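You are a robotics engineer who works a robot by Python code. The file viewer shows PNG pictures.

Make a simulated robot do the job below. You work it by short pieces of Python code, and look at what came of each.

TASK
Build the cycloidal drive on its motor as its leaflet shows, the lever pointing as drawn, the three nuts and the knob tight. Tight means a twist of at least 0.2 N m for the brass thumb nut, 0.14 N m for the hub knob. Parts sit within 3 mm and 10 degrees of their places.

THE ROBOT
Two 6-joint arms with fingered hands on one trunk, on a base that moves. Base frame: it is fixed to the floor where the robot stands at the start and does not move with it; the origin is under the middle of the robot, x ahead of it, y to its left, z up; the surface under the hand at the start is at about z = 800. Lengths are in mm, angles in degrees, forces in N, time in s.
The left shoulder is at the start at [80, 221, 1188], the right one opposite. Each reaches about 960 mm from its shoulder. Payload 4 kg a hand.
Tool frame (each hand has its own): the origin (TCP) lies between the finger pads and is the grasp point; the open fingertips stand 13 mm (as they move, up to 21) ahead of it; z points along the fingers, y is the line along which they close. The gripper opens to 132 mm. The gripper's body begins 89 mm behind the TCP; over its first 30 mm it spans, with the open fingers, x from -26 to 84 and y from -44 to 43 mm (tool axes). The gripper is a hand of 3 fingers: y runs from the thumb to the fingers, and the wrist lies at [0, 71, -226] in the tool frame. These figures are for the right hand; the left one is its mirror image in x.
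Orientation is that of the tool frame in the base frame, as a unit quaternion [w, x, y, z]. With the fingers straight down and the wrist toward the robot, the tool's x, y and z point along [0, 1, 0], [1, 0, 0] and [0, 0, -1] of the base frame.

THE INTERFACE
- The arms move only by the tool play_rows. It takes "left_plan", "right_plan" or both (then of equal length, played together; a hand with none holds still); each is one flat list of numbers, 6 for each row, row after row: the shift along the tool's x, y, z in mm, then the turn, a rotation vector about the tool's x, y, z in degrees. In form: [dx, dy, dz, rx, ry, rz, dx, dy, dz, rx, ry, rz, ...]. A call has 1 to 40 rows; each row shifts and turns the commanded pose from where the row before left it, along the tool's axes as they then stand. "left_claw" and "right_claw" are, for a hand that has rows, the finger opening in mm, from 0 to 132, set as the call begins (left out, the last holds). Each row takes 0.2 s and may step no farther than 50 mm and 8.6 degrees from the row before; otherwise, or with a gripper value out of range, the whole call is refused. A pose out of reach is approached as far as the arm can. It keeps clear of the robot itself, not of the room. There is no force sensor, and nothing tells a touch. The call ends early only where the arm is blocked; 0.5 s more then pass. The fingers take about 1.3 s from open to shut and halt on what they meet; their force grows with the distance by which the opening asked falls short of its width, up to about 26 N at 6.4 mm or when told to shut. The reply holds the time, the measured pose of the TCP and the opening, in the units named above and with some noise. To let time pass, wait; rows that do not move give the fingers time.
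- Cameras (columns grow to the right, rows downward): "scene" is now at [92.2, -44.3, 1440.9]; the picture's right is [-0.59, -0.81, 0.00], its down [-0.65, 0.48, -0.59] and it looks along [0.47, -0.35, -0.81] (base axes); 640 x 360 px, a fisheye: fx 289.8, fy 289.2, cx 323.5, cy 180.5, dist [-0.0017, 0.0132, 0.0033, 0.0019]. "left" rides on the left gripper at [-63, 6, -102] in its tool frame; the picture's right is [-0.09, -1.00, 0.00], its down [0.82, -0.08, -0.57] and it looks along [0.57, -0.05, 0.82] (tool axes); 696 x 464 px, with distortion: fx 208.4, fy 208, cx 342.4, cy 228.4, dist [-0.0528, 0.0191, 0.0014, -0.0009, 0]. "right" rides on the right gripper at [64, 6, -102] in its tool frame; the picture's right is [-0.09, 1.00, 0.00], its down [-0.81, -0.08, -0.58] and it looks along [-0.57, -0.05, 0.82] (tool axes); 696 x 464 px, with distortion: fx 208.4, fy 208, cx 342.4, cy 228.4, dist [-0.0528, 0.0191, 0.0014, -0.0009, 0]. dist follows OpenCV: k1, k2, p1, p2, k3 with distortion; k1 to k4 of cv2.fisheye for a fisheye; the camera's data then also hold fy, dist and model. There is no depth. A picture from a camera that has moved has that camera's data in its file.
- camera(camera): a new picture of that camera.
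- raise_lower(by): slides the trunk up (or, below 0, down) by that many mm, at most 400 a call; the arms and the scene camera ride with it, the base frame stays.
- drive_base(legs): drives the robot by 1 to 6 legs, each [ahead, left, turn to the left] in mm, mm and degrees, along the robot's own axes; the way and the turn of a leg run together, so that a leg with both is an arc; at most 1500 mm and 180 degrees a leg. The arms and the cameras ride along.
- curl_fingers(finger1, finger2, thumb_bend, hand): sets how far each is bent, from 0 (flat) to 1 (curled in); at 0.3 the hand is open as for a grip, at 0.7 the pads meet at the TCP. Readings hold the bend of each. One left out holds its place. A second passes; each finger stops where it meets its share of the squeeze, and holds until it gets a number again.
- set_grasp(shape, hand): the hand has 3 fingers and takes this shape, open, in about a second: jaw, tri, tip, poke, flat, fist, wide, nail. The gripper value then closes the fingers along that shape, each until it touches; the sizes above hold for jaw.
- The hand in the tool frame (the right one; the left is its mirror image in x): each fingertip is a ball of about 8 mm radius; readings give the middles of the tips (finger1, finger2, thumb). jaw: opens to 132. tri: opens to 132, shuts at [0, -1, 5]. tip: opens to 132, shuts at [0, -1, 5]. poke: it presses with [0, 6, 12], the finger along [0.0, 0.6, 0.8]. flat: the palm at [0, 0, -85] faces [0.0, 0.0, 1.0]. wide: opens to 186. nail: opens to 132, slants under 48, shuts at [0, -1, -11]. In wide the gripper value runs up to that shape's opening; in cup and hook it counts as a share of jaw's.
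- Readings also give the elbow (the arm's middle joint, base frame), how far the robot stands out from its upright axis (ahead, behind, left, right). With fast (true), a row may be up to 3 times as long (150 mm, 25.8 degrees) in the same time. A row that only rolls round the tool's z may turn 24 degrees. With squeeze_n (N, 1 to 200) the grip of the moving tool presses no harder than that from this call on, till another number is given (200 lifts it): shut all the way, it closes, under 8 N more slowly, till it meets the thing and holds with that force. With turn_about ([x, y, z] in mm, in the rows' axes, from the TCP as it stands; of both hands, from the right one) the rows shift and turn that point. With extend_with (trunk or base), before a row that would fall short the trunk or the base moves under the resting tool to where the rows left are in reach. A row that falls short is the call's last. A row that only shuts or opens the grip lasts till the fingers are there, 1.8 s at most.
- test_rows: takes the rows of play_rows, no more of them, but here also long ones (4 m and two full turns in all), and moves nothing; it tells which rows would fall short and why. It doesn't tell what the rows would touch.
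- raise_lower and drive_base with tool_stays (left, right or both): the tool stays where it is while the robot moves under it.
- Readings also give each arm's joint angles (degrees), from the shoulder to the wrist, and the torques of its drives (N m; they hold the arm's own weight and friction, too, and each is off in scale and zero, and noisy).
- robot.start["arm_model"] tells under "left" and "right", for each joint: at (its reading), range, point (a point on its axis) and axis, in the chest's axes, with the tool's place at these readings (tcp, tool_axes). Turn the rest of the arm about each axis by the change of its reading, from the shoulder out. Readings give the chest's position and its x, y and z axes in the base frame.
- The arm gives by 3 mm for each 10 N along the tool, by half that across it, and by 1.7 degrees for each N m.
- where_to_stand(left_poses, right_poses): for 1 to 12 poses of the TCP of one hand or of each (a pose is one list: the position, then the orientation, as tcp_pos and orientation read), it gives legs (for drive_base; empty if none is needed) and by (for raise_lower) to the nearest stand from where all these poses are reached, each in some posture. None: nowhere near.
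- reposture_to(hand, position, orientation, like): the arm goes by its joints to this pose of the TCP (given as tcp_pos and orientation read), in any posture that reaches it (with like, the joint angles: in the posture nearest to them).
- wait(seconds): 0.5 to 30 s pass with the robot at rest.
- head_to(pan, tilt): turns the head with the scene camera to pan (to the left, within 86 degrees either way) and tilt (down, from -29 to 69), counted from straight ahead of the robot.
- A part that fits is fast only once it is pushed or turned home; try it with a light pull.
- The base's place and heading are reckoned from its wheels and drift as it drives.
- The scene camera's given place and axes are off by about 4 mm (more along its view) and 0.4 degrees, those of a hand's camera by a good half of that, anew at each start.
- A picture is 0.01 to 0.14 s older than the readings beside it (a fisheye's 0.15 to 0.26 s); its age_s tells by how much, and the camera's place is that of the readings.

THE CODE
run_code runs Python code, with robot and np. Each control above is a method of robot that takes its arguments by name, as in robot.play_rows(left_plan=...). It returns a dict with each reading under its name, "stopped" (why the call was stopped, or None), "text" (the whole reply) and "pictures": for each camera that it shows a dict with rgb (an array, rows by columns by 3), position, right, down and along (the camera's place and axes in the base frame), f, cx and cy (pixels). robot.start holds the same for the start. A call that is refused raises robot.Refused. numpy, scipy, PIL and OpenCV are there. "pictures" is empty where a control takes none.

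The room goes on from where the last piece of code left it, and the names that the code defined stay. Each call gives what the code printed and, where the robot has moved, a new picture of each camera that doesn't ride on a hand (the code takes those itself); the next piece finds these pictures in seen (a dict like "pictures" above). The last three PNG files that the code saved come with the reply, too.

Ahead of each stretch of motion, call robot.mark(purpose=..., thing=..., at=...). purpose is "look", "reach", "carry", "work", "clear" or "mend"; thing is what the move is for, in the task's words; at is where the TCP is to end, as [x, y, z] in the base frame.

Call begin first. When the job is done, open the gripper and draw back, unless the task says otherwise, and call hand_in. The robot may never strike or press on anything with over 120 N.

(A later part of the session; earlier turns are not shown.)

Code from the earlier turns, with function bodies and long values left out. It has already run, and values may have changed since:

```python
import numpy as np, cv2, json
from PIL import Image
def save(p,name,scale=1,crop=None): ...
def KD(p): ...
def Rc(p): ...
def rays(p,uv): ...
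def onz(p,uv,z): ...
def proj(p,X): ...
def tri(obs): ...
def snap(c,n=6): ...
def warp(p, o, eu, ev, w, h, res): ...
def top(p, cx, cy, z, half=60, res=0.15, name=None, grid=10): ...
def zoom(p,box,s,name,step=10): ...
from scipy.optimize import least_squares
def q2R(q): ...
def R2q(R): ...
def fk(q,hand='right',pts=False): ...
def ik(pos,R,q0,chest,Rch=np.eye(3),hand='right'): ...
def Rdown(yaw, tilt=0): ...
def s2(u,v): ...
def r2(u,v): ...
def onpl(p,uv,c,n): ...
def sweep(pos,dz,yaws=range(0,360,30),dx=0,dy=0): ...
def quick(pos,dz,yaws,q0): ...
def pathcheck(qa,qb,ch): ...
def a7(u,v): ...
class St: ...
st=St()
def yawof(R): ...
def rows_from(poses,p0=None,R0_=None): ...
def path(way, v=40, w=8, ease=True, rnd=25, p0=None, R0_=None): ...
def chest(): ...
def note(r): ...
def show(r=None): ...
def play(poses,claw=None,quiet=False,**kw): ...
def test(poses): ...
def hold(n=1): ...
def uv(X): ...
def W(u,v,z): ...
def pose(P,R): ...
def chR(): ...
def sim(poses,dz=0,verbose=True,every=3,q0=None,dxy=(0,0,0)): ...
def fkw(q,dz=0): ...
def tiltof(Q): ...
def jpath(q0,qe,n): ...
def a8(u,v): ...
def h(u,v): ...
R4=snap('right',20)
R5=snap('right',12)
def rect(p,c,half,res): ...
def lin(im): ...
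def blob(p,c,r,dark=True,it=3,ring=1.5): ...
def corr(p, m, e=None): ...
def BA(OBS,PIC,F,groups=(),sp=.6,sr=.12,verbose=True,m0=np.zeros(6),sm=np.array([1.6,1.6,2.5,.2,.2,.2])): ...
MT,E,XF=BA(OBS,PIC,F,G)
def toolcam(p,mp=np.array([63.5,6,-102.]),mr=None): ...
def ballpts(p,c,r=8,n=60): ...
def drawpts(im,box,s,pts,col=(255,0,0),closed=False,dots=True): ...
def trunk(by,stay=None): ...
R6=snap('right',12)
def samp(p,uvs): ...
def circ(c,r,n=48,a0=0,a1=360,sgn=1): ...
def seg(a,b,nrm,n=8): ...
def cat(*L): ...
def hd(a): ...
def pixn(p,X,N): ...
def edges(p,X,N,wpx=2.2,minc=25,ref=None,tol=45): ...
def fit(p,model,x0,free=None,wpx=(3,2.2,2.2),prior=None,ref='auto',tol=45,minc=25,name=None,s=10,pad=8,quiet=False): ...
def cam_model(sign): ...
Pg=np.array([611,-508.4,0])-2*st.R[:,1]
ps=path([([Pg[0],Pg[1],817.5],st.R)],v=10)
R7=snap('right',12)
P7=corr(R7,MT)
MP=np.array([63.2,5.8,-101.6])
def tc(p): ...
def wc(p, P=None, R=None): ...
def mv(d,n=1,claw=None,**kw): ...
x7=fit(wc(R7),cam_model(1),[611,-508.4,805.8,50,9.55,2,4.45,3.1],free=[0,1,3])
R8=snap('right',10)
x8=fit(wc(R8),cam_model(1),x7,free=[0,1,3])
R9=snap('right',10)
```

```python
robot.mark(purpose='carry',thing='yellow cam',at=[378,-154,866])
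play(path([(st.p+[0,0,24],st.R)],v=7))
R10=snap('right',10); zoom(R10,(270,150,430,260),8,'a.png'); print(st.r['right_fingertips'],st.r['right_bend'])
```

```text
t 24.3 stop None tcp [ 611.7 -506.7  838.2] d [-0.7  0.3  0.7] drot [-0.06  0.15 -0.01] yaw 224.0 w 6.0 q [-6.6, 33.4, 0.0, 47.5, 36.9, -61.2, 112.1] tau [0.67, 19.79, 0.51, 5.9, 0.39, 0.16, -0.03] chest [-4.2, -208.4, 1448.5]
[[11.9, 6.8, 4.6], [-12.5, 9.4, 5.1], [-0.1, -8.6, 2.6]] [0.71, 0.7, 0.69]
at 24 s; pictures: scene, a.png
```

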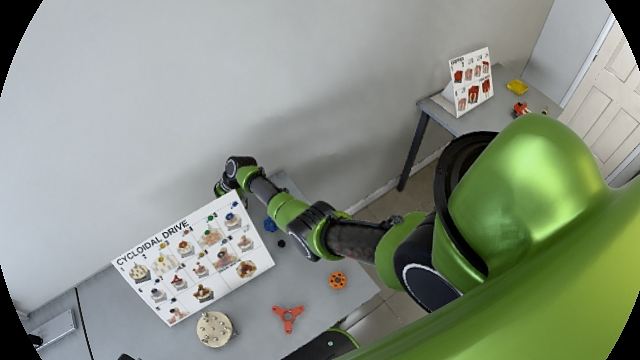

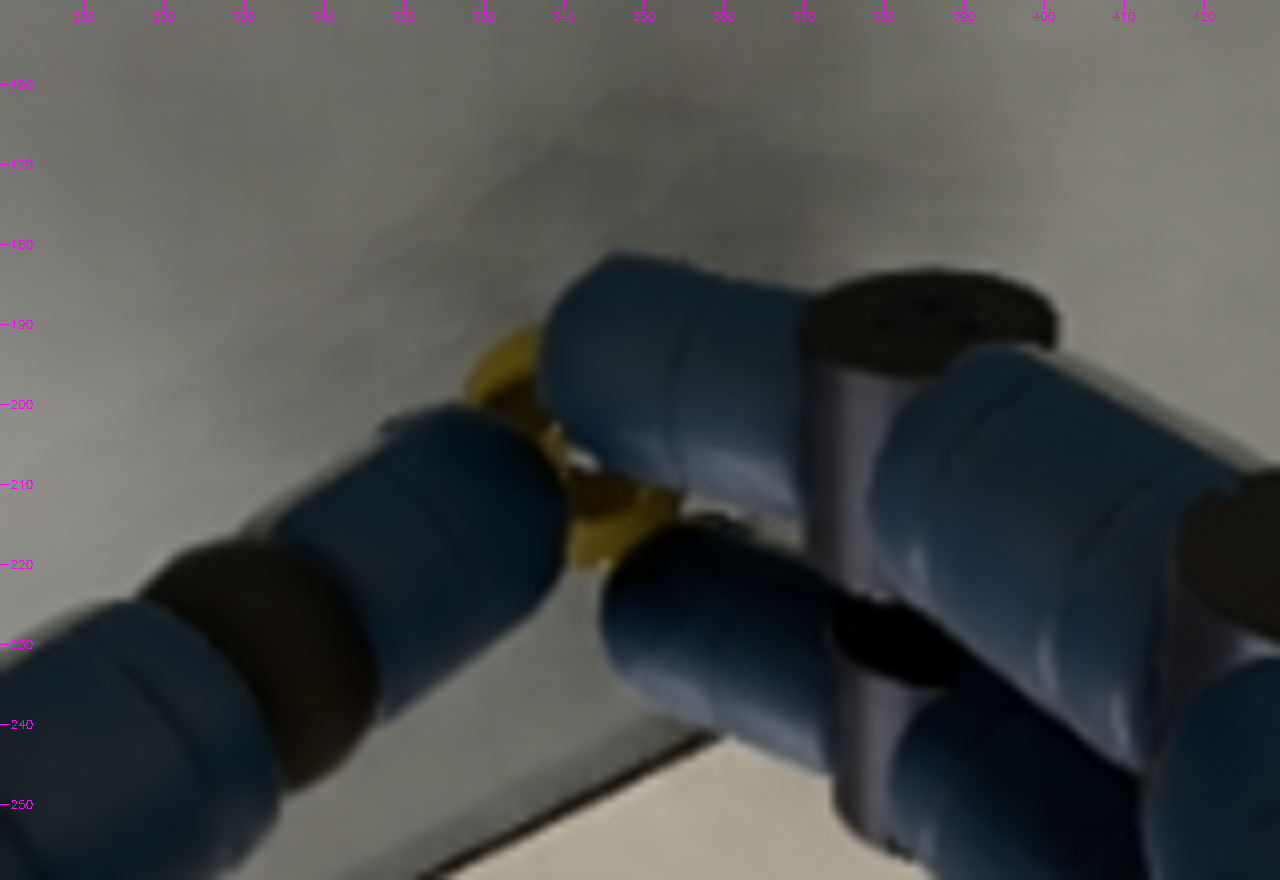

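```python
R10=snap('right',24); q=dict(R10); q['rgb']=(255*np.clip(R10['rgb']/150.,0,1)**.7).astype(np.uint8)
im=zoom(q,(310,175,375,235),18,None,step=5)
box=np.array((310,175,375,235))
drawpts(im,box,18,proj(wc(R10),circ([611,-508,806.5],9.55)[0]),(255,0,0))
Image.fromarray(im).save('a.png'); print(st.R.T@(R10['position']-st.p))
```

```text
[  62.06    8.13 -103.1 ]
at 24 s; pictures: a.png
```

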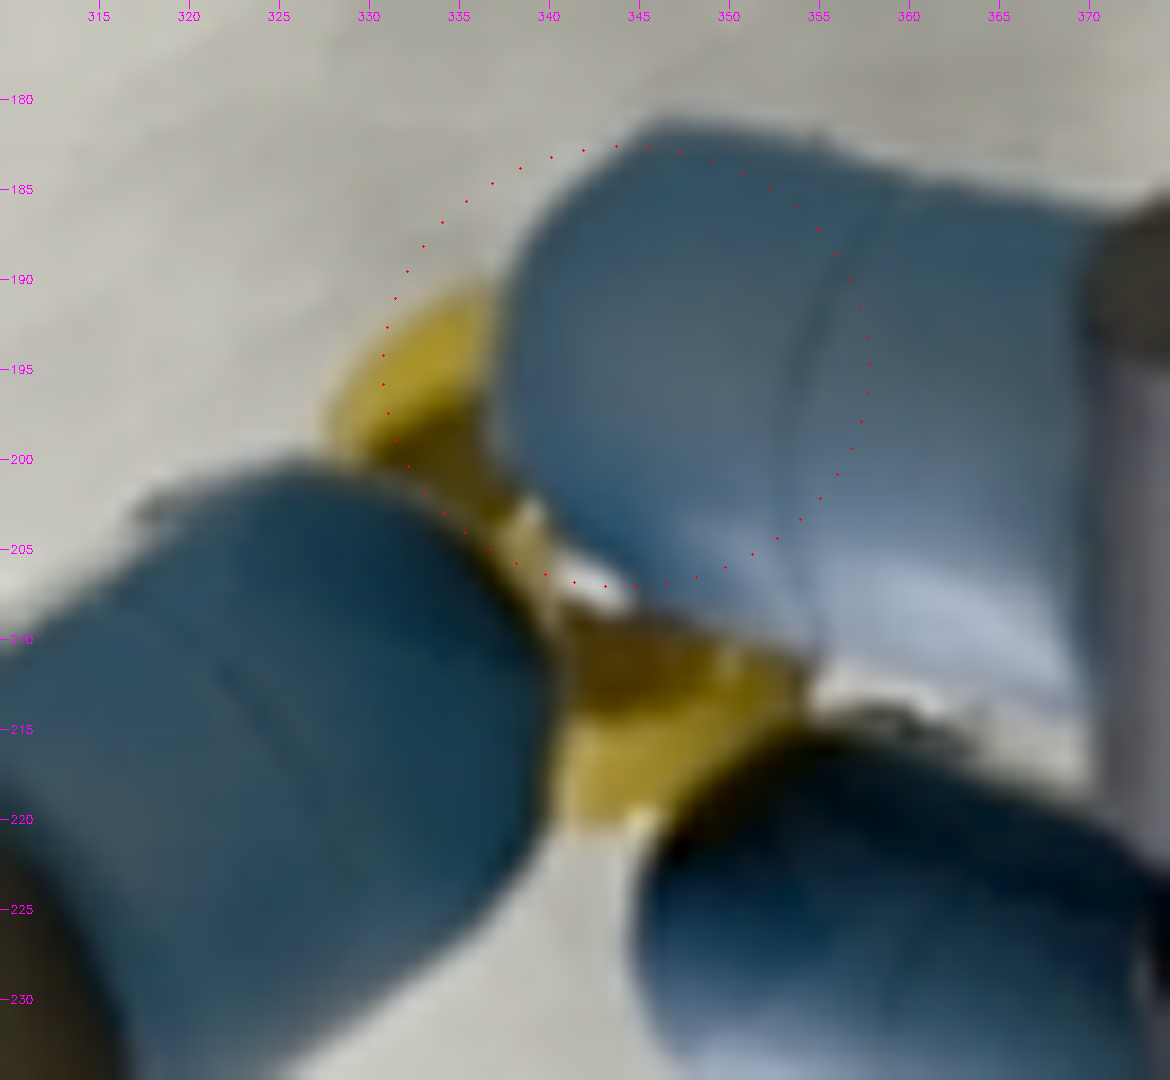

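```python
SP=W(415,-335,0)
robot.mark(purpose='mend',thing='yellow cam',at=[SP[0],SP[1],818])
trunk(62)
ps=path([(W(670,-415,905),Rdown(228)),(W(470,-390,880),Rdown(245)),(SP+[0,0,830],Rdown(255))],v=36,rnd=60)
w,_=sim(ps); t=test(ps); print(t[:200])
if w<1 and 'every row' in t:
    play(ps)
    R11=snap('right',12); save(R11,'a.png',2); print(st.r['right_fingertips'])
    q=dict(R11); q['rgb']=(255*np.clip(R11['rgb']/180.,0,1)**.7).astype(np.uint8); zoom(q,(310,175,375,235),18,'b.png',step=5)
```

```text
t 25.7 stop None tcp [ 612.2 -507.8  897.4] d [-0.2 -0.8 -2.1] drot [-0.06  0.15 -0.01] yaw 224.0 w 6.6 q [-6.6, 33.2, 0.0, 48.2, 36.8, -61.5, 112.4] tau [0.58, 18.87, 0.55, 6.31, 0.31, 0.04, 0.03] chest [-4.4, -208.1, 1508.4]
0 [ 731. -307.  900.] 224 [ -5.  31.  51.  37. -64. 111.] err 0.0 jump 3
3 [ 678. -389.  903.] 227 [  4.  21.  68.  38. -76. 106.] err 0.0 jump 5
6 [ 594. -405.  895.] 234 [  7.   9.  84.  39. -85. 100.] err 0.0 jump 6
9 [ 495. -392.  882.] 243 [  7.  -5.  97.  40. -90.  93.] err 0.0 jump 4
12 [ 425. -345.  839.] 253 [ -1. -13.  98.  40. -86.  86.] err 0.0 jump 4
13 [ 415. -335.  830.] 255 [ -3. -14.  97.  40. -85.  85.] err 0.0 jump 2
every row is in reach
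right fingertips at the last pose, as now bent (base frame): [[301.0, -456.0, 826.0], [277.0, -452.0, 825.0], [293.0, -438.0, 828.0]]
t 29.0 stop None tcp [ 290.5 -444.5  830.4] d [-0.6  2.3  0.4] drot [-0.01 -0.11  0.07] yaw 255.1 w 6.7 q [-3.2, -14.4, 0.0, 97.5, 40.3, -84.6, 85.6] tau [1.11, 3.33, 0.62, 5.65, 0.53, -0.19, -0.02] chest [-6.3, -207.3, 1507.9]
[[11.7, 6.9, 2.6], [-12.5, 9.4, 5.1], [-0.5, -8.2, 1.6]]
at 29 s; pictures: scene, a.png, b.png
```

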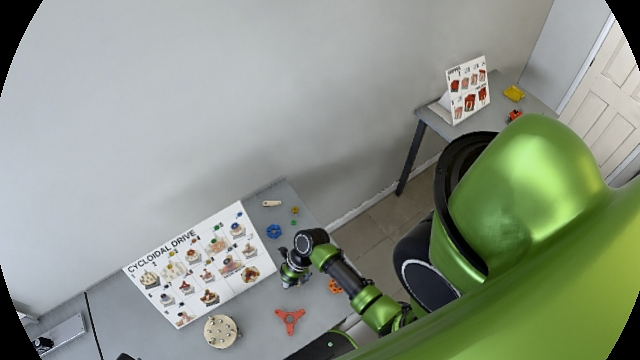

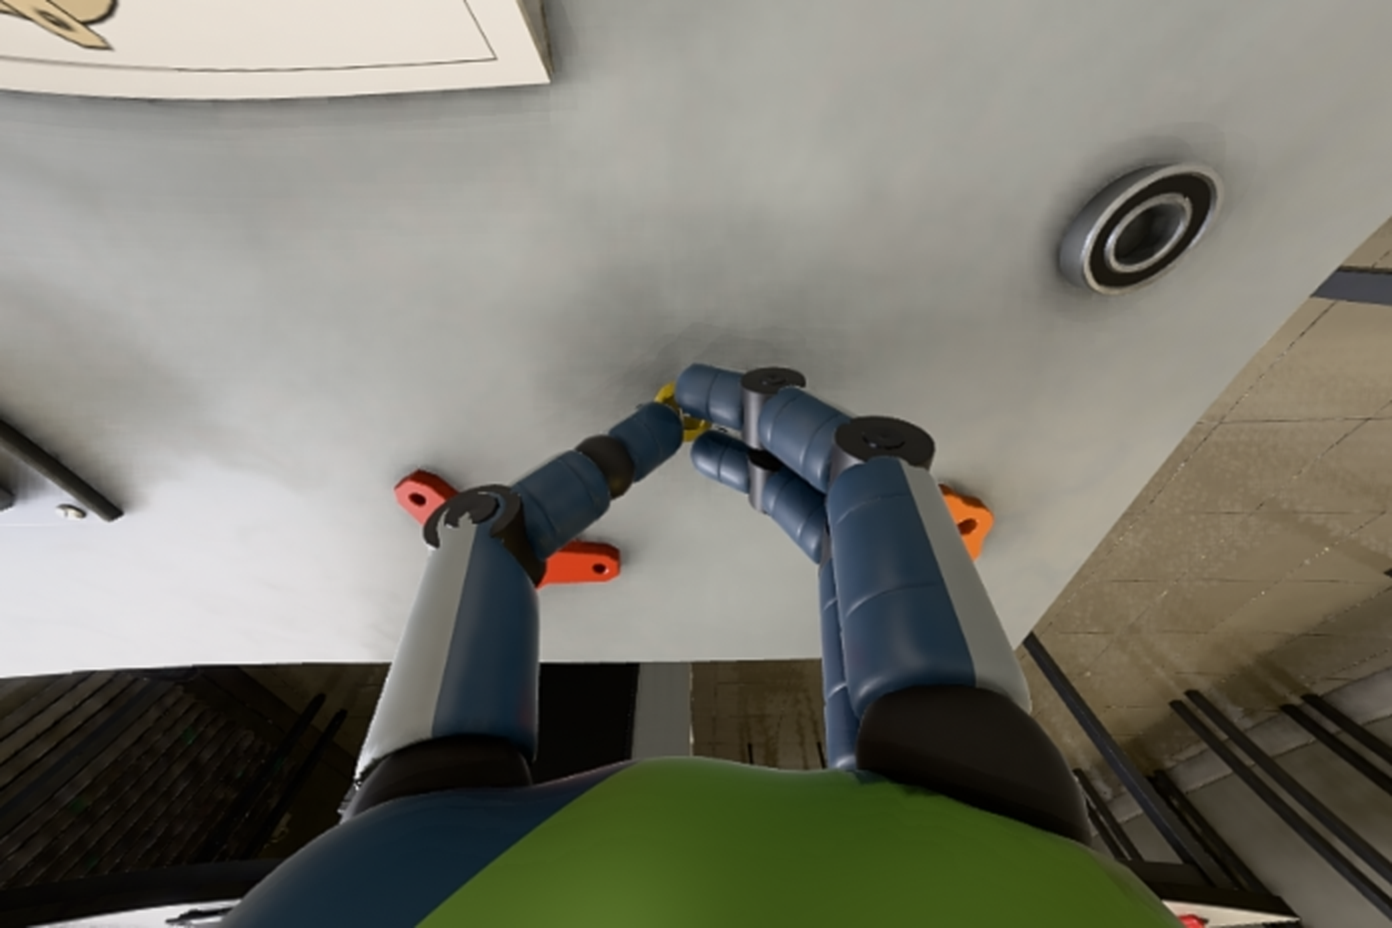

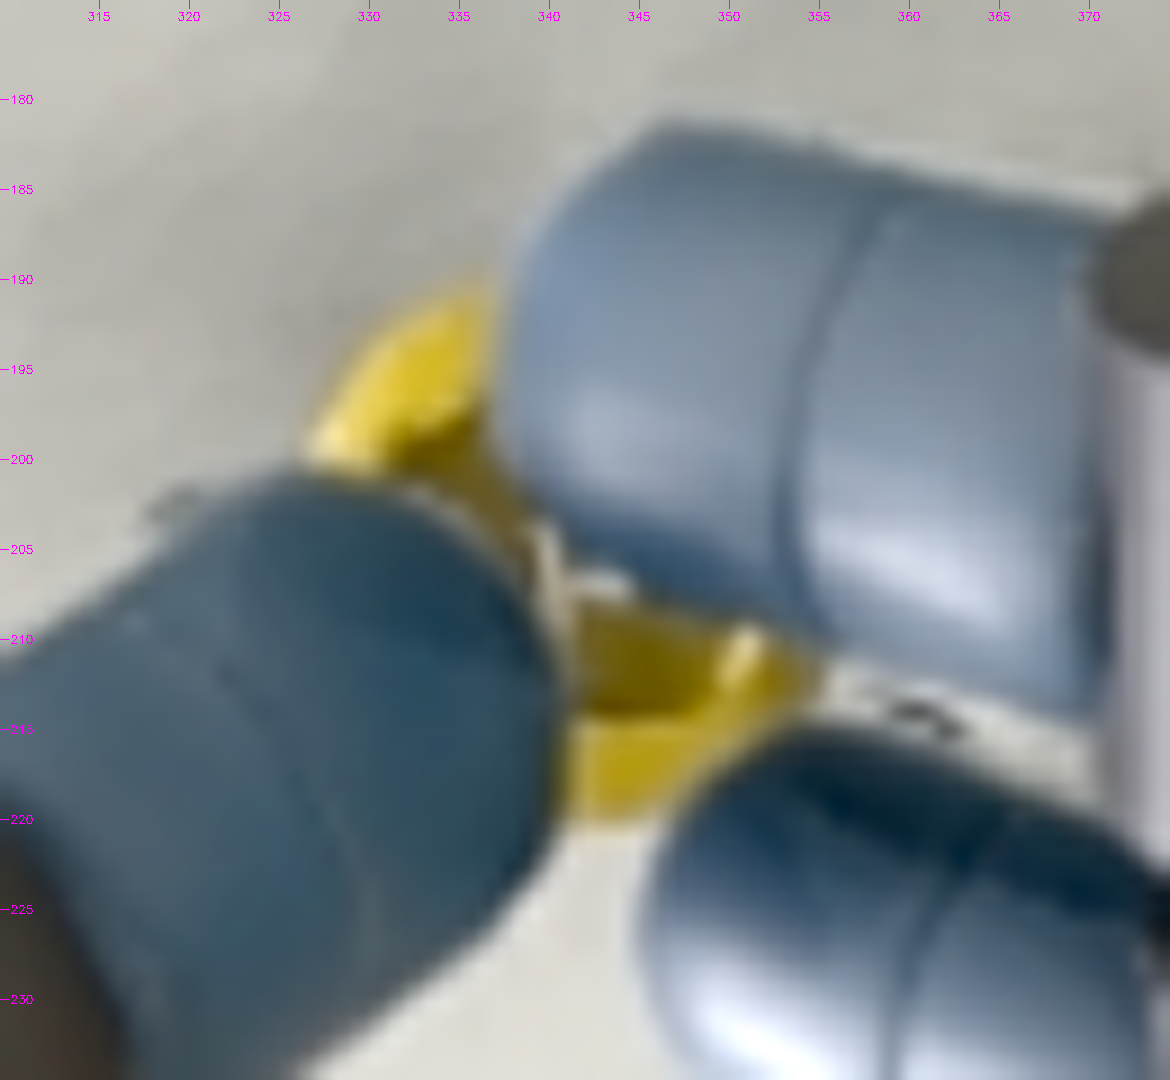

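```python
mv([0,0,-12],3)
for i in range(3):
    mv([0,0,-1.5]); print(st.r['right_fingertips'])
    p=snap('right',6); q=dict(p); q['rgb']=(255*np.clip(p['rgb']/180.,0,1)**.7).astype(np.uint8); zoom(q,(310,170,375,235),12,'abc'[i]+'.png',step=5)
```

```text
t 29.9 stop None tcp [ 290.2 -445.8  818.4] d [-0.9  1.   0.4] drot [ 0.21 -0.14  0.07] yaw 255.1 w 6.7 q [-2.9, -13.8, 0.0, 95.0, 40.5, -83.3, 84.1] tau [1.26, 3.96, 0.55, 4.92, 0.35, 0.02, -0.1] chest [-6.2, -207.4, 1508.0]
t 30.3 stop None tcp [ 291.3 -445.1  818.2] d [0.2 1.7 1.7] drot [ 0.21 -0.14  0.07] yaw 255.1 w 6.8 q [-2.9, -13.7, 0.0, 94.8, 40.5, -83.2, 84.1] tau [0.38, 3.43, 0.6, 4.16, 0.2, 0.1, -0.05] chest [-6.5, -207.2, 1508.0]
[[11.7, 6.9, 2.6], [-12.7, 9.9, 4.6], [-0.5, -8.2, 1.6]]
t 30.8 stop None tcp [ 291.2 -445.   818.1] d [0.1 1.8 3.1] drot [ 0.2  -0.26  0.07] yaw 255.1 w 7.1 q [-2.9, -13.7, 0.0, 94.8, 40.5, -83.1, 84.0] tau [0.81, 1.25, 0.56, 2.9, 0.09, 0.04, -0.05] chest [-6.7, -207.1, 1508.0]
[[11.7, 6.9, 2.6], [-12.7, 9.9, 4.6], [-0.5, -8.2, 1.6]]
t 31.1 stop None tcp [ 291.3 -445.1  817.9] d [0.2 1.7 4.4] drot [ 0.2  -0.26  0.07] yaw 255.1 w 7.2 q [-2.9, -13.7, 0.0, 94.7, 40.6, -83.2, 83.9] tau [1.33, 1.94, 0.51, 2.42, -0.31, 0.21, -0.15] chest [-6.0, -208.0, 1508.0]
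[[11.7, 6.9, 2.6], [-12.7, 9.9, 4.6], [-0.5, -8.2, 1.6]]
at 31 s; pictures: scene, a.png, b.png, c.png
```

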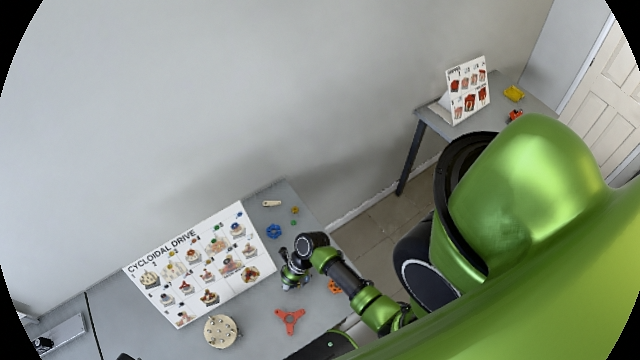

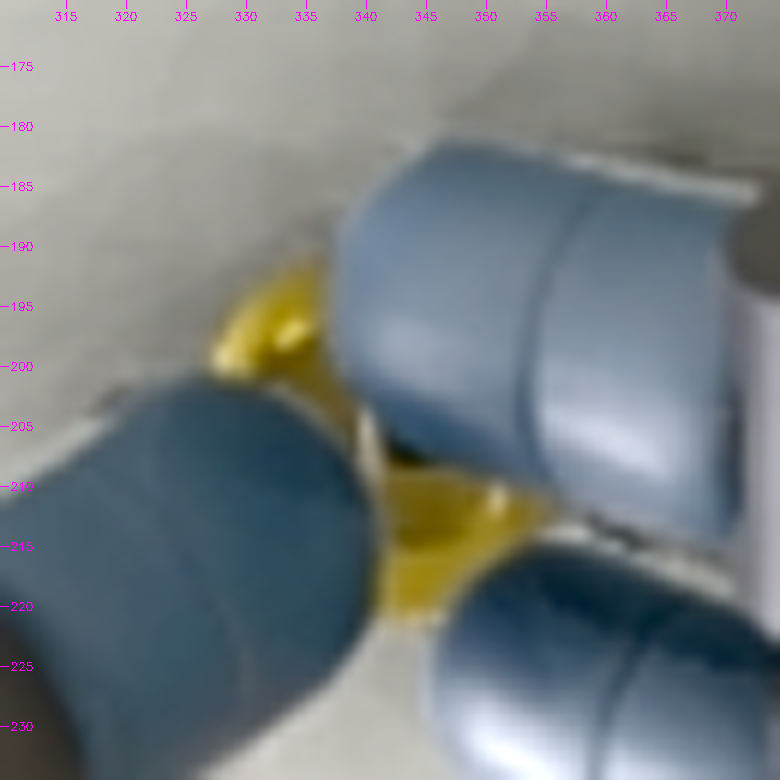

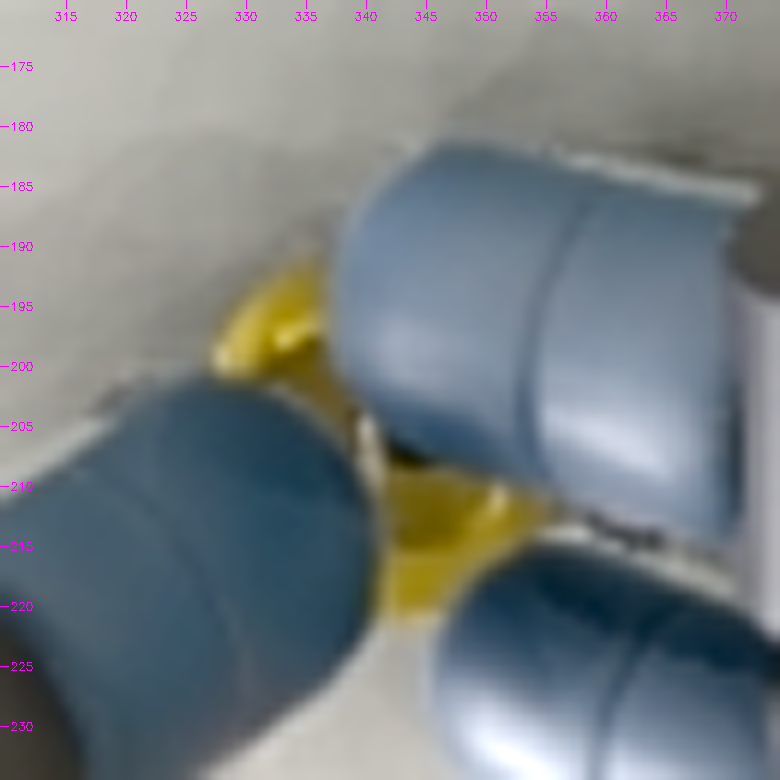

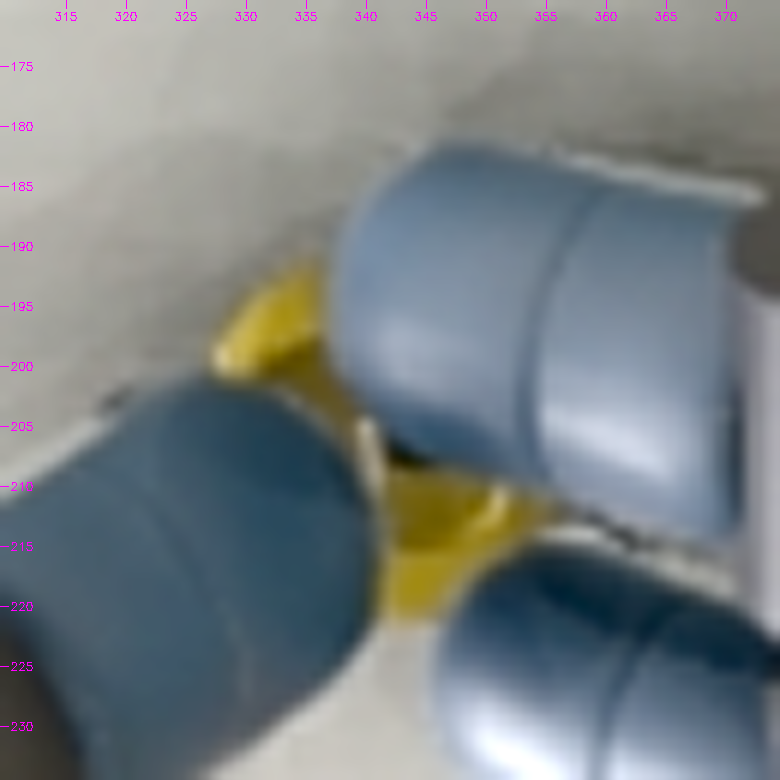

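```python
mv([0,0,4.0],1)
play(hold(1),claw=32)
R12=snap('right',12); zoom(R12,(270,150,430,260),8,'a.png'); print(st.r['right_fingertips'])
```

```text
t 31.6 stop None tcp [ 291.  -445.1  818. ] d [-0.1  1.7  0.5] drot [ 0.21 -0.14  0.07] yaw 255.1 w 7.1 q [-2.9, -13.8, 0.0, 94.9, 40.5, -83.2, 84.1] tau [0.28, 2.49, 0.32, 5.3, 0.26, -0.13, 0.08] chest [-6.0, -206.2, 1507.7]
t 32.6 stop None tcp [ 290.4 -445.6  817.6] d [-0.8  1.2  0.1] drot [ 0.21 -0.14  0.07] yaw 255.1 w 32.5 q [-3.0, -13.7, 0.0, 94.8, 40.5, -83.2, 84.1] tau [0.62, 4.39, 0.51, 6.0, 0.49, -0.11, 0.0] chest [-6.3, -206.2, 1507.9]
[[11.8, 24.4, 5.6], [-12.0, 24.4, 4.8], [0.6, -26.2, 3.5]]
at 33 s; pictures: scene, a.png
```

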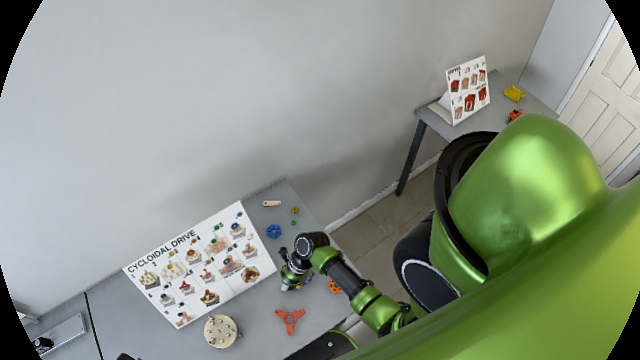

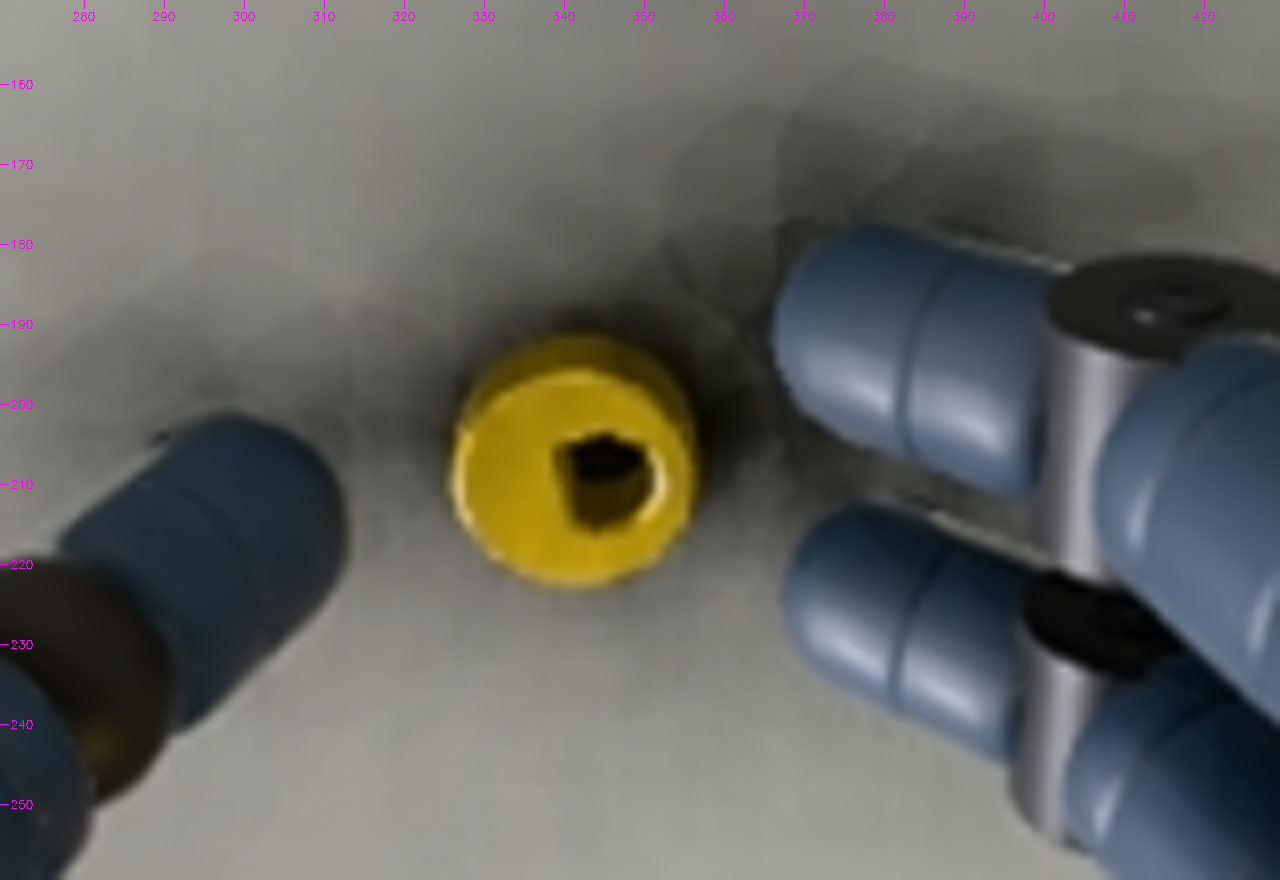

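```python
x12=fit(wc(R12),cam_model(1),np.r_[st.p[:2],806.5,85,9.55,2,4.45,3.1],free=[0,1,3],name='b.png',s=20); print(st.R.T@(x12[:3]-st.p))
robot.mark(purpose='reach',thing='yellow cam',at=[float(x12[0]),float(x12[1]),812])
mv([0,0,16],2)
r=robot.set_grasp(shape='nail',hand='right'); note(r); print(r['right_width'],r['right_fingertips'],r['right_bend'])
play(hold(1),claw=29); print(st.r['right_fingertips'],st.r['right_bend'])
R13=snap('right',12); zoom(R13,(230,130,490,320),5,'a.png')
```

```text
fit [ 290.87 -446.46  806.5    63.38    9.55    2.      4.45    3.1 ] sd [0.04 0.07 2.2 ] n 94 / 94 med 0.58
[-0.37 -0.28 11.  ]
t 33.4 stop None tcp [ 291.9 -445.3  834.8] d [0.8 1.5 1.3] drot [ 0.1  -0.13  0.07] yaw 255.1 w 32.1 q [-2.9, -14.3, 0.0, 97.9, 40.3, -85.1, 85.7] tau [0.61, 4.0, 0.53, 6.09, 0.48, -0.18, 0.04] chest [-6.4, -206.1, 1507.9]
130.1 [[11.5, 73.0, 6.1], [-12.4, 73.1, 6.1], [0.0, -74.6, 4.7]] [0.31, 0.31, 0.31]
t 36.8 stop None tcp [ 292.  -445.3  834.7] d [0.9 1.5 1.2] drot [ 0.21 -0.14  0.07] yaw 255.1 w 28.5 q [-2.9, -14.3, 0.0, 97.9, 40.3, -85.1, 85.8] tau [0.78, 3.67, 0.48, 5.89, 0.49, -0.1, -0.01] chest [-6.3, -206.2, 1507.9]
[[11.6, 23.3, -10.7], [-12.1, 21.6, -10.9], [-0.5, -22.0, -12.7]] [0.66, 0.66, 0.48]
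at 37 s; pictures: scene, b.png, a.png
```

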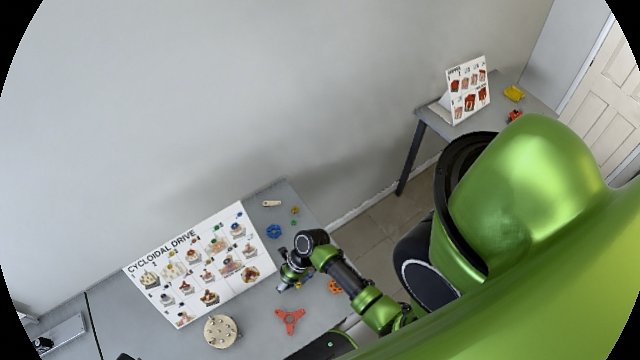

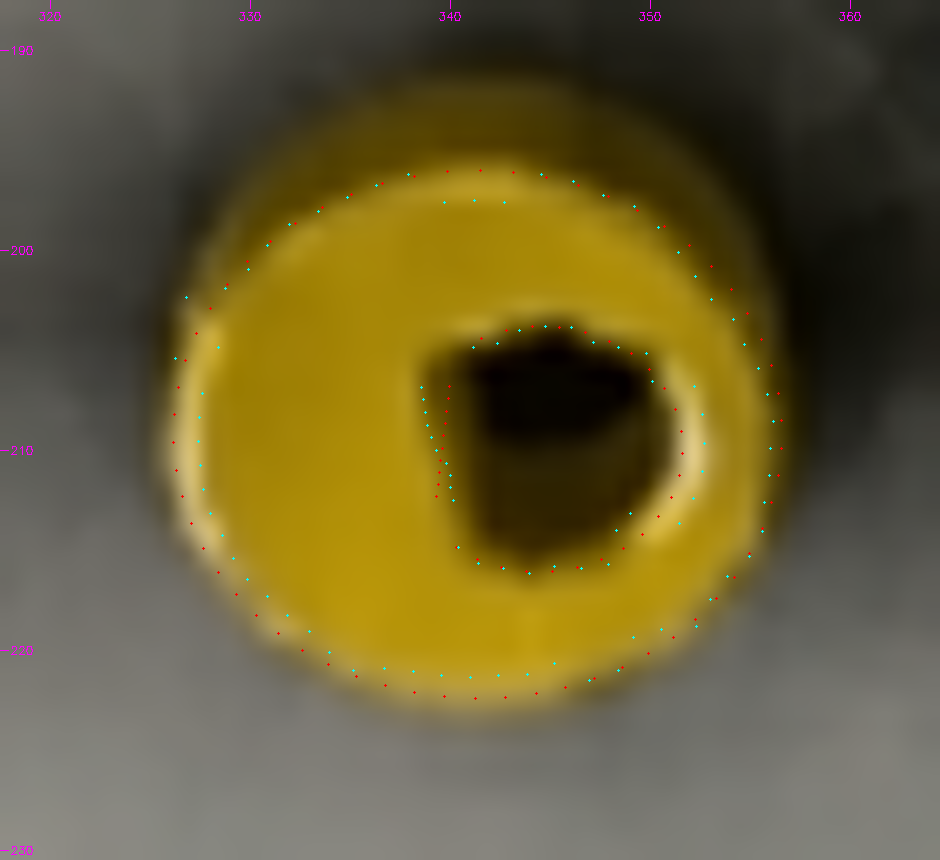

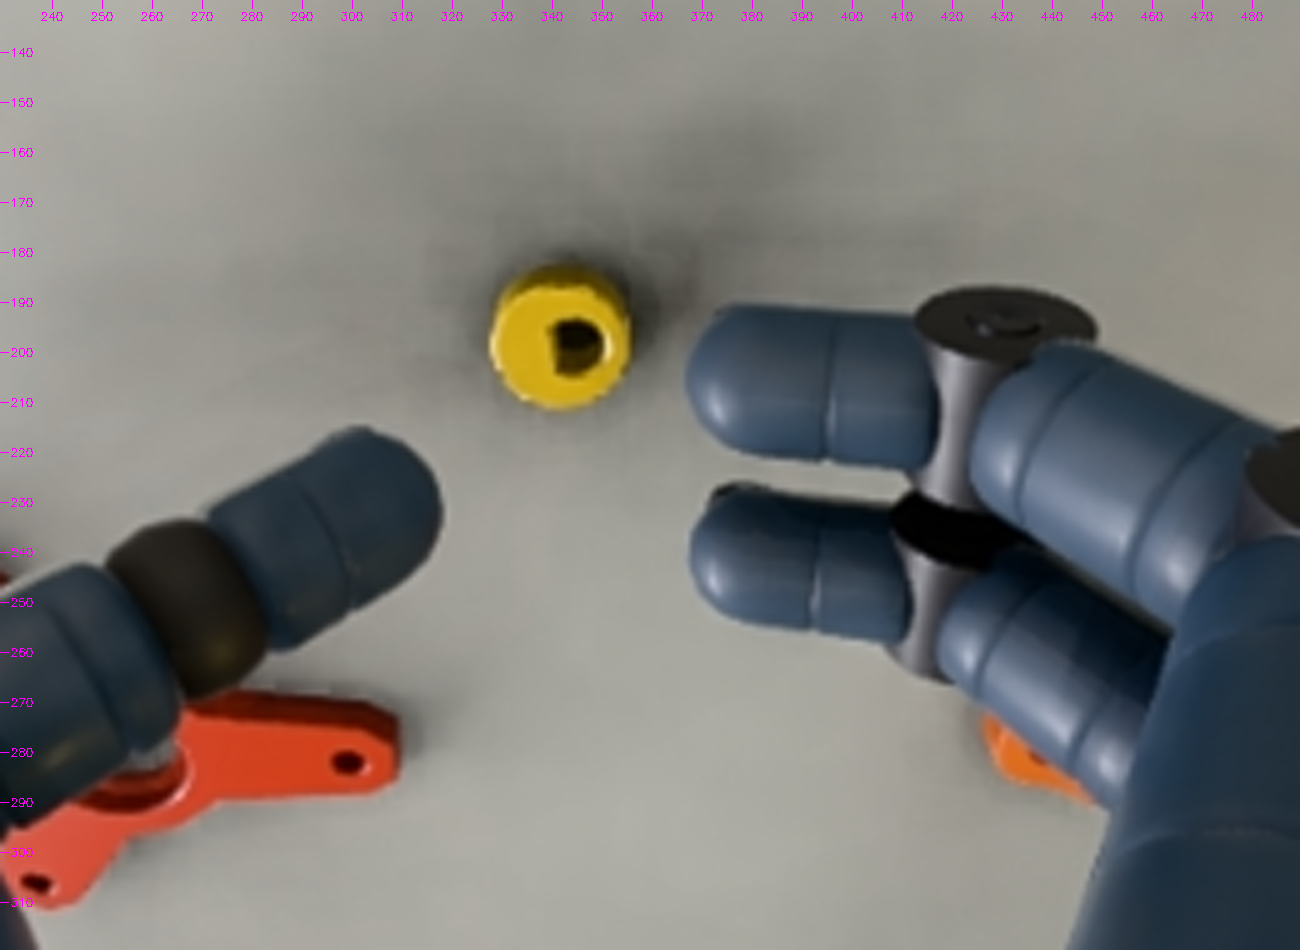

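```python
def edges2(p,X,N,w,sf,face=None,minc=.25):
    # scalar sf is high on the face; N points out of the face
    u,n=pixn(p,X,N); s=np.linspace(-w,w,29)
    pr=sf(samp(p,u[:,None]+s[None,:,None]*n[:,None])); out=np.full(len(u),np.nan)
    fc=np.median(pr[:,:3]) if face is None else face
    for i in range(len(u)):
        a=pr[i,:4].mean()
        if a<.6*fc: continue
        a=min(a,1.1*fc); q=np.minimum(pr[i],a); b=q[10:].min()
        if a-b<minc*fc: continue
        hf=(a+b)/2; j=np.argmax(q<hf)
        if 0<j: out[i]=s[j-1]+(s[j]-s[j-1])*(q[j-1]-hf)/(q[j-1]-q[j]+1e-9)
    return u+out[:,None]*n,n
SF=dict(yellow=lambda c:c[...,0]+c[...,1]-1.3*c[...,2],green=lambda c:2*c[...,1]-c[...,0]-.6*c[...,2],blue=lambda c:2*c[...,2]-1.6*c[...,0],orange=lambda c:2*c[...,0]-1.6*c[...,2],red=lambda c:2*c[...,0]-1.6*c[...,2],white=lambda c:c.sum(-1))
def mfit(views,model,x0,free,sf,shift=0.,ws=(3,2.2,2),prior=None,name=None,s=14,pad=7,quiet=False,masks=None,minc=.25):
    # views: cameras; shift>0: each view may be off sideways by that sigma (mm)
    x=np.array(x0,float); nv=len(views); sh=np.zeros((nv,3)); nf=len(free)
    for w in ws:
        D=[]
        for k,p in enumerate(views):
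            X,N=model(x); E,n=edges2(p,X+sh[k],N,w,sf,minc=minc); ok=~np.isnan(E[:,0])
            if masks is not None and masks[k] is not None: ok&=masks[k](proj(p,X+sh[k]))
            D.append((E,n,ok))
        def f(y):
            z=x.copy(); z[free]=y[:nf]; X=model(z)[0]; r=[]
            S=np.c_[y[nf:].reshape(nv,2),np.zeros(nv)] if shift else sh
            for k,p in enumerate(views):
                E,n,ok=D[k]; r.append(((proj(p,X+S[k])-E)*n).sum(1)[ok]/.25)
            if shift: r.append(y[nf:]/shift)
            if prior: r.append([(z[k]-m)/sd for k,(m,sd) in prior.items()])
            return np.concatenate(r)
        so=least_squares(f,np.r_[x[free],sh[:,:2].ravel()] if shift else x[free],loss='soft_l1',f_scale=1.2); x[free]=so.x[:nf]
        if shift: sh[:,:2]=so.x[nf:].reshape(nv,2)
    sd=np.sqrt(np.diag(np.linalg.pinv(so.jac.T@so.jac)))[:nf]
    if not quiet: print('fit',x.round(2),'sd',sd.round(2),'n',[int(d[2].sum()) for d in D],'med',round(float(np.median(np.abs(so.fun)))*.25,2),*(['sh',sh[:,:2].round(2).tolist()] if shift else []))
    mfit.sh=sh
    if name:
        ims=[]
        for k,p in enumerate(views):
            u=proj(p,model(x)[0]+sh[k]); box=np.r_[np.maximum(np.floor(u.min(0))-pad,0),np.minimum(np.ceil(u.max(0))+pad,p['rgb'].shape[1::-1])].astype(int)
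            ss=max(2,min(s,int(1500/nv/(box[2]-box[0])),int(1200/(box[3]-box[1])))); im=zoom(p,tuple(box),ss,None); drawpts(im,box,ss,u,(255,0,0)); drawpts(im,box,ss,D[k][0][D[k][2]],(0,255,255)); ims.append(im)
        H=max(i.shape[0] for i in ims); Image.fromarray(np.hstack([np.pad(i,((0,H-i.shape[0]),(0,0),(0,0))) for i in ims])).save(name)
    return x
Ra=Rdown(224)
Va=[corr(R4,MT),corr(R5,MT),corr(R6,MT),wc(R7,np.array([Pg[0],Pg[1],817.5]),Ra),wc(R8,np.array([Pg[0],Pg[1],814]),Ra)]
xa=mfit(Va,cam_model(1),[611,-508,806,50,9.55,2,4.45,3.1],[0,1,3,4,5,6,7],SF['yellow'],shift=1,name='a.png')
Vb=[wc(R12,st.p-[0,0,16]),wc(R13)]
xb=mfit(Vb,cam_model(1),np.r_[291,-446.4,806,85,xa[4:]],[0,1,3],SF['yellow'],shift=1,name='b.png')
print('relative to thumb: before',xa[3]-44,'after',xb[3]-75)
```

```text
fit [ 610.93 -508.25  806.     46.83    9.59    1.8     4.28    2.52] sd [0.5  0.48 0.84 0.01 0.05 0.03 0.06] n [94, 94, 94, 94, 94] med 0.12 sh [[-0.83, -0.29], [0.25, -0.35], [0.1, -0.23], [0.76, 0.62], [-0.31, 0.3]]
fit [ 290.32 -446.23  806.     70.58    9.59    1.8     4.28    2.52] sd [0.74 0.71 1.16] n [94, 94] med 0.09 sh [[0.28, -0.04], [-0.28, 0.04]]
relative to thumb: before 2.8294302128388864 after -4.41677396641407
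at 37 s; pictures: a.png, b.png
```

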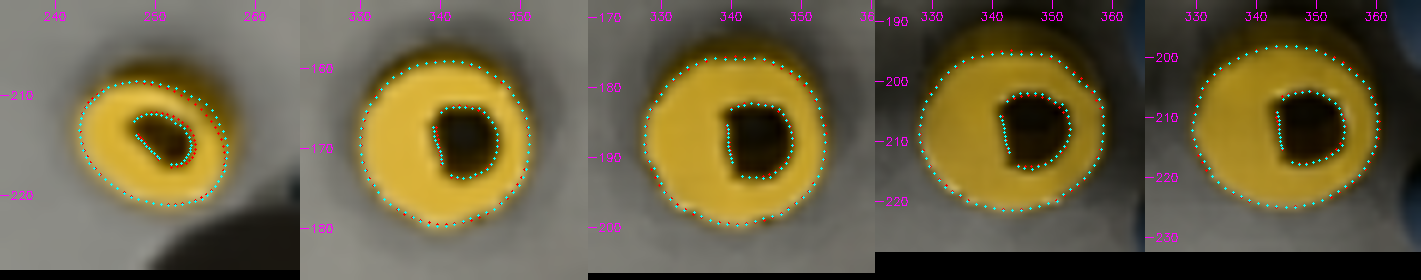

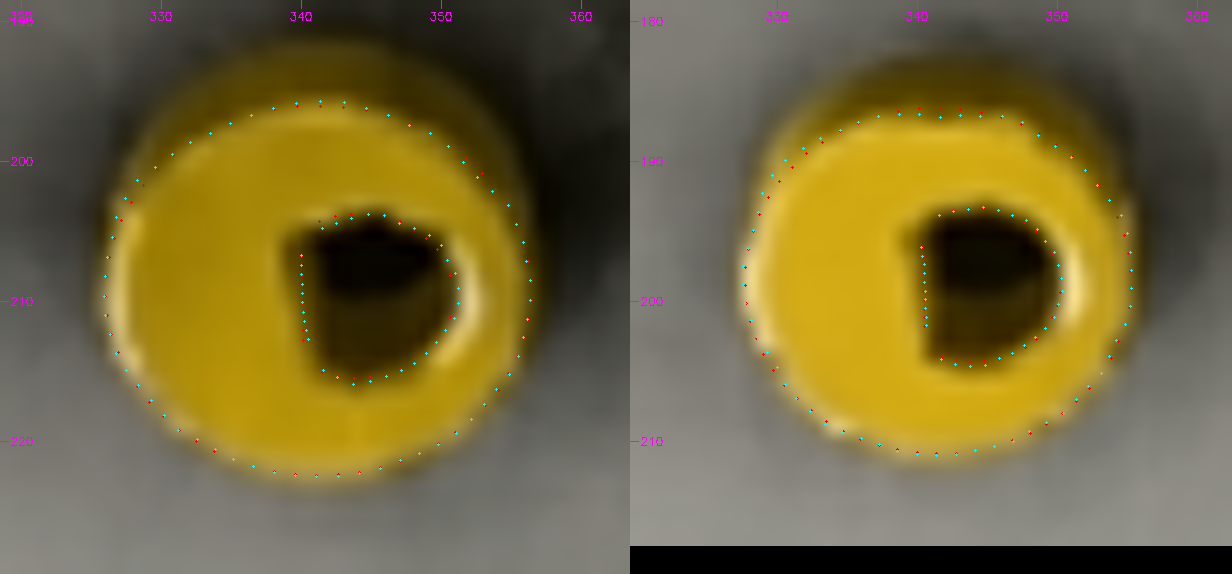

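```python
r=robot.set_grasp(shape='jaw',hand='right'); note(r)
st.p=st.p+[0.3,1.4,0.7]   # offset seen in the readings
C=np.array([290.4,-446.2,0])+[0.3,1.4,0]
Pg=C-1.5*st.R[:,1]
play(hold(1),claw=24,quiet=True)
play(path([([Pg[0],Pg[1],813.8],st.R)],v=7))
R14=snap('right',10); print(st.r['right_fingertips'])
x14=mfit([wc(R14)],cam_model(1),np.r_[C[:2],806.5,79,xa[4:]],[0,1],SF['yellow']); print(st.R.T@(x14[:3]-st.p))
zoom(R14,(290,165,400,245),10,'a.png')
```

```text
t 41.7 stop None tcp [ 289.7 -443.8  814.2] d [-1.4 -0.4  0.4] drot [ 0.1  -0.13  0.07] yaw 255.1 w 23.6 q [-3.3, -13.7, 0.0, 94.1, 40.6, -82.5, 84.0] tau [0.78, 4.0, 0.48, 4.6, 0.33, 0.1, -0.12] chest [-5.9, -207.1, 1507.2]
[[12.4, 20.1, 4.8], [-11.4, 19.9, 4.7], [0.5, -21.2, 4.4]]
fit [ 291.38 -444.89  806.5    79.      9.59    1.8     4.28    2.52] sd [0.03 0.03] n [94] med 0.23
[0.68 1.41 7.3 ]
at 42 s; pictures: scene, a.png
```

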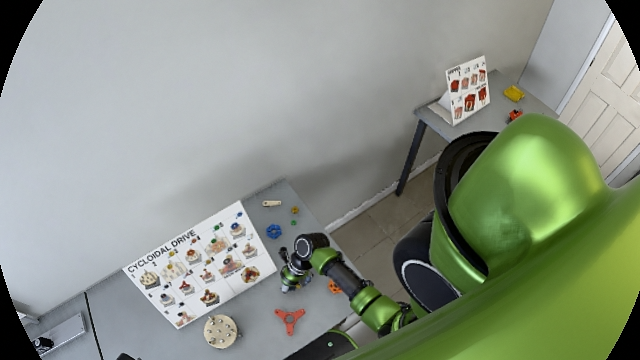

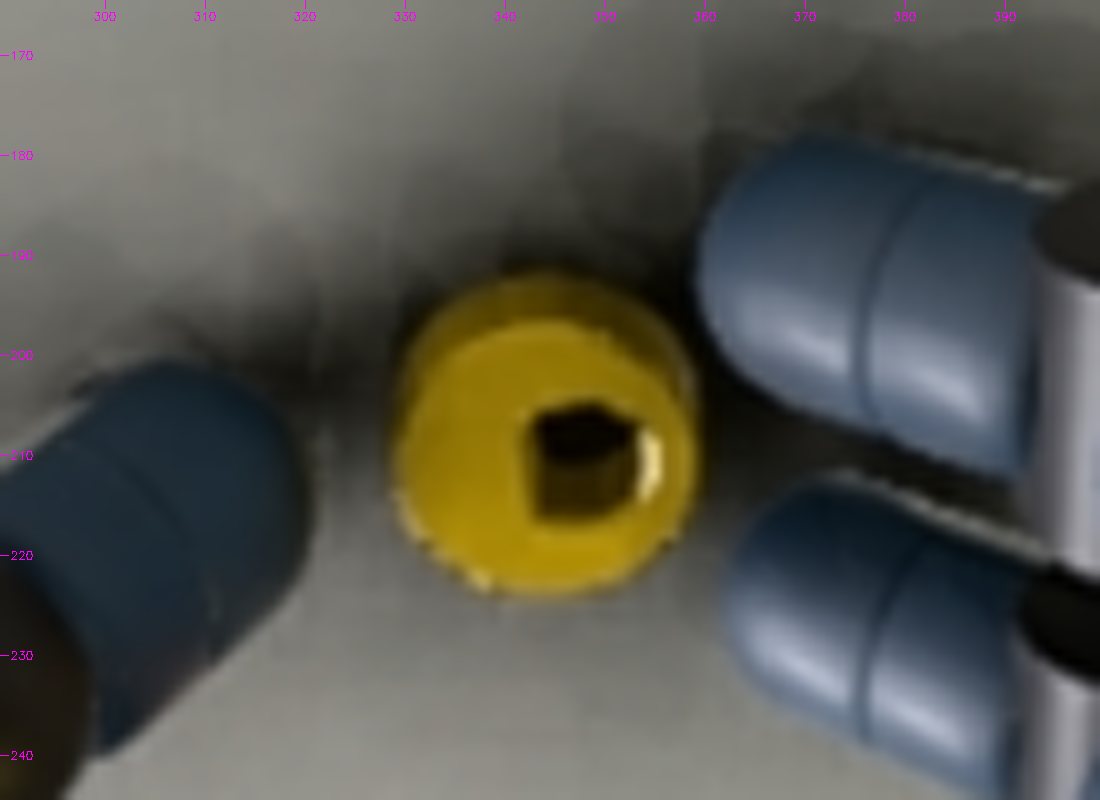

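```python
play(hold(1),claw=0,squeeze_n=9); print(st.r['right_fingertips'])
R15=snap('right',10)
robot.mark(purpose='carry',thing='yellow cam',at=[378,-154,872])
play(path([(st.p+[0,0,28],st.R)],v=8))
R16=snap('right',14); print(st.r['right_fingertips'])
def br(p,top_=180,g=.7):
    q=dict(p); q['rgb']=(255*np.clip(p['rgb']/float(top_),0,1)**g).astype(np.uint8); return q
Image.fromarray(np.hstack([zoom(br(p),(310,175,375,235),11,None,step=5) for p in (R15,R16)])).save('a.png')
```

```text
t 42.5 stop None tcp [ 291.1 -444.4  814.7] d [ 0.  -1.   0.9] drot [ 0.2  -0.26  0.07] yaw 255.1 w 7.9 q [-3.3, -13.6, 0.0, 94.1, 40.6, -82.5, 83.9] tau [0.98, 2.71, 0.42, 4.25, 0.07, -0.19, 0.05] chest [-5.9, -206.8, 1507.2]
[[12.4, 11.9, 6.2], [-12.2, 13.1, 5.5], [0.1, -13.5, 4.8]]
t 43.9 stop None tcp [ 289.9 -442.6  840.8] d [-1.2  0.8 -1. ] drot [ 0.21 -0.14  0.05] yaw 255.1 w 7.6 q [-3.4, -14.8, 0.0, 99.6, 40.3, -85.7, 86.8] tau [0.24, 4.4, 0.46, 6.02, 0.5, -0.15, 0.04] chest [-5.6, -207.2, 1507.1]
[[11.9, 7.7, 3.6], [-11.9, 10.2, 3.5], [-0.3, -8.9, 2.9]]
at 44 s; pictures: scene, a.png
```

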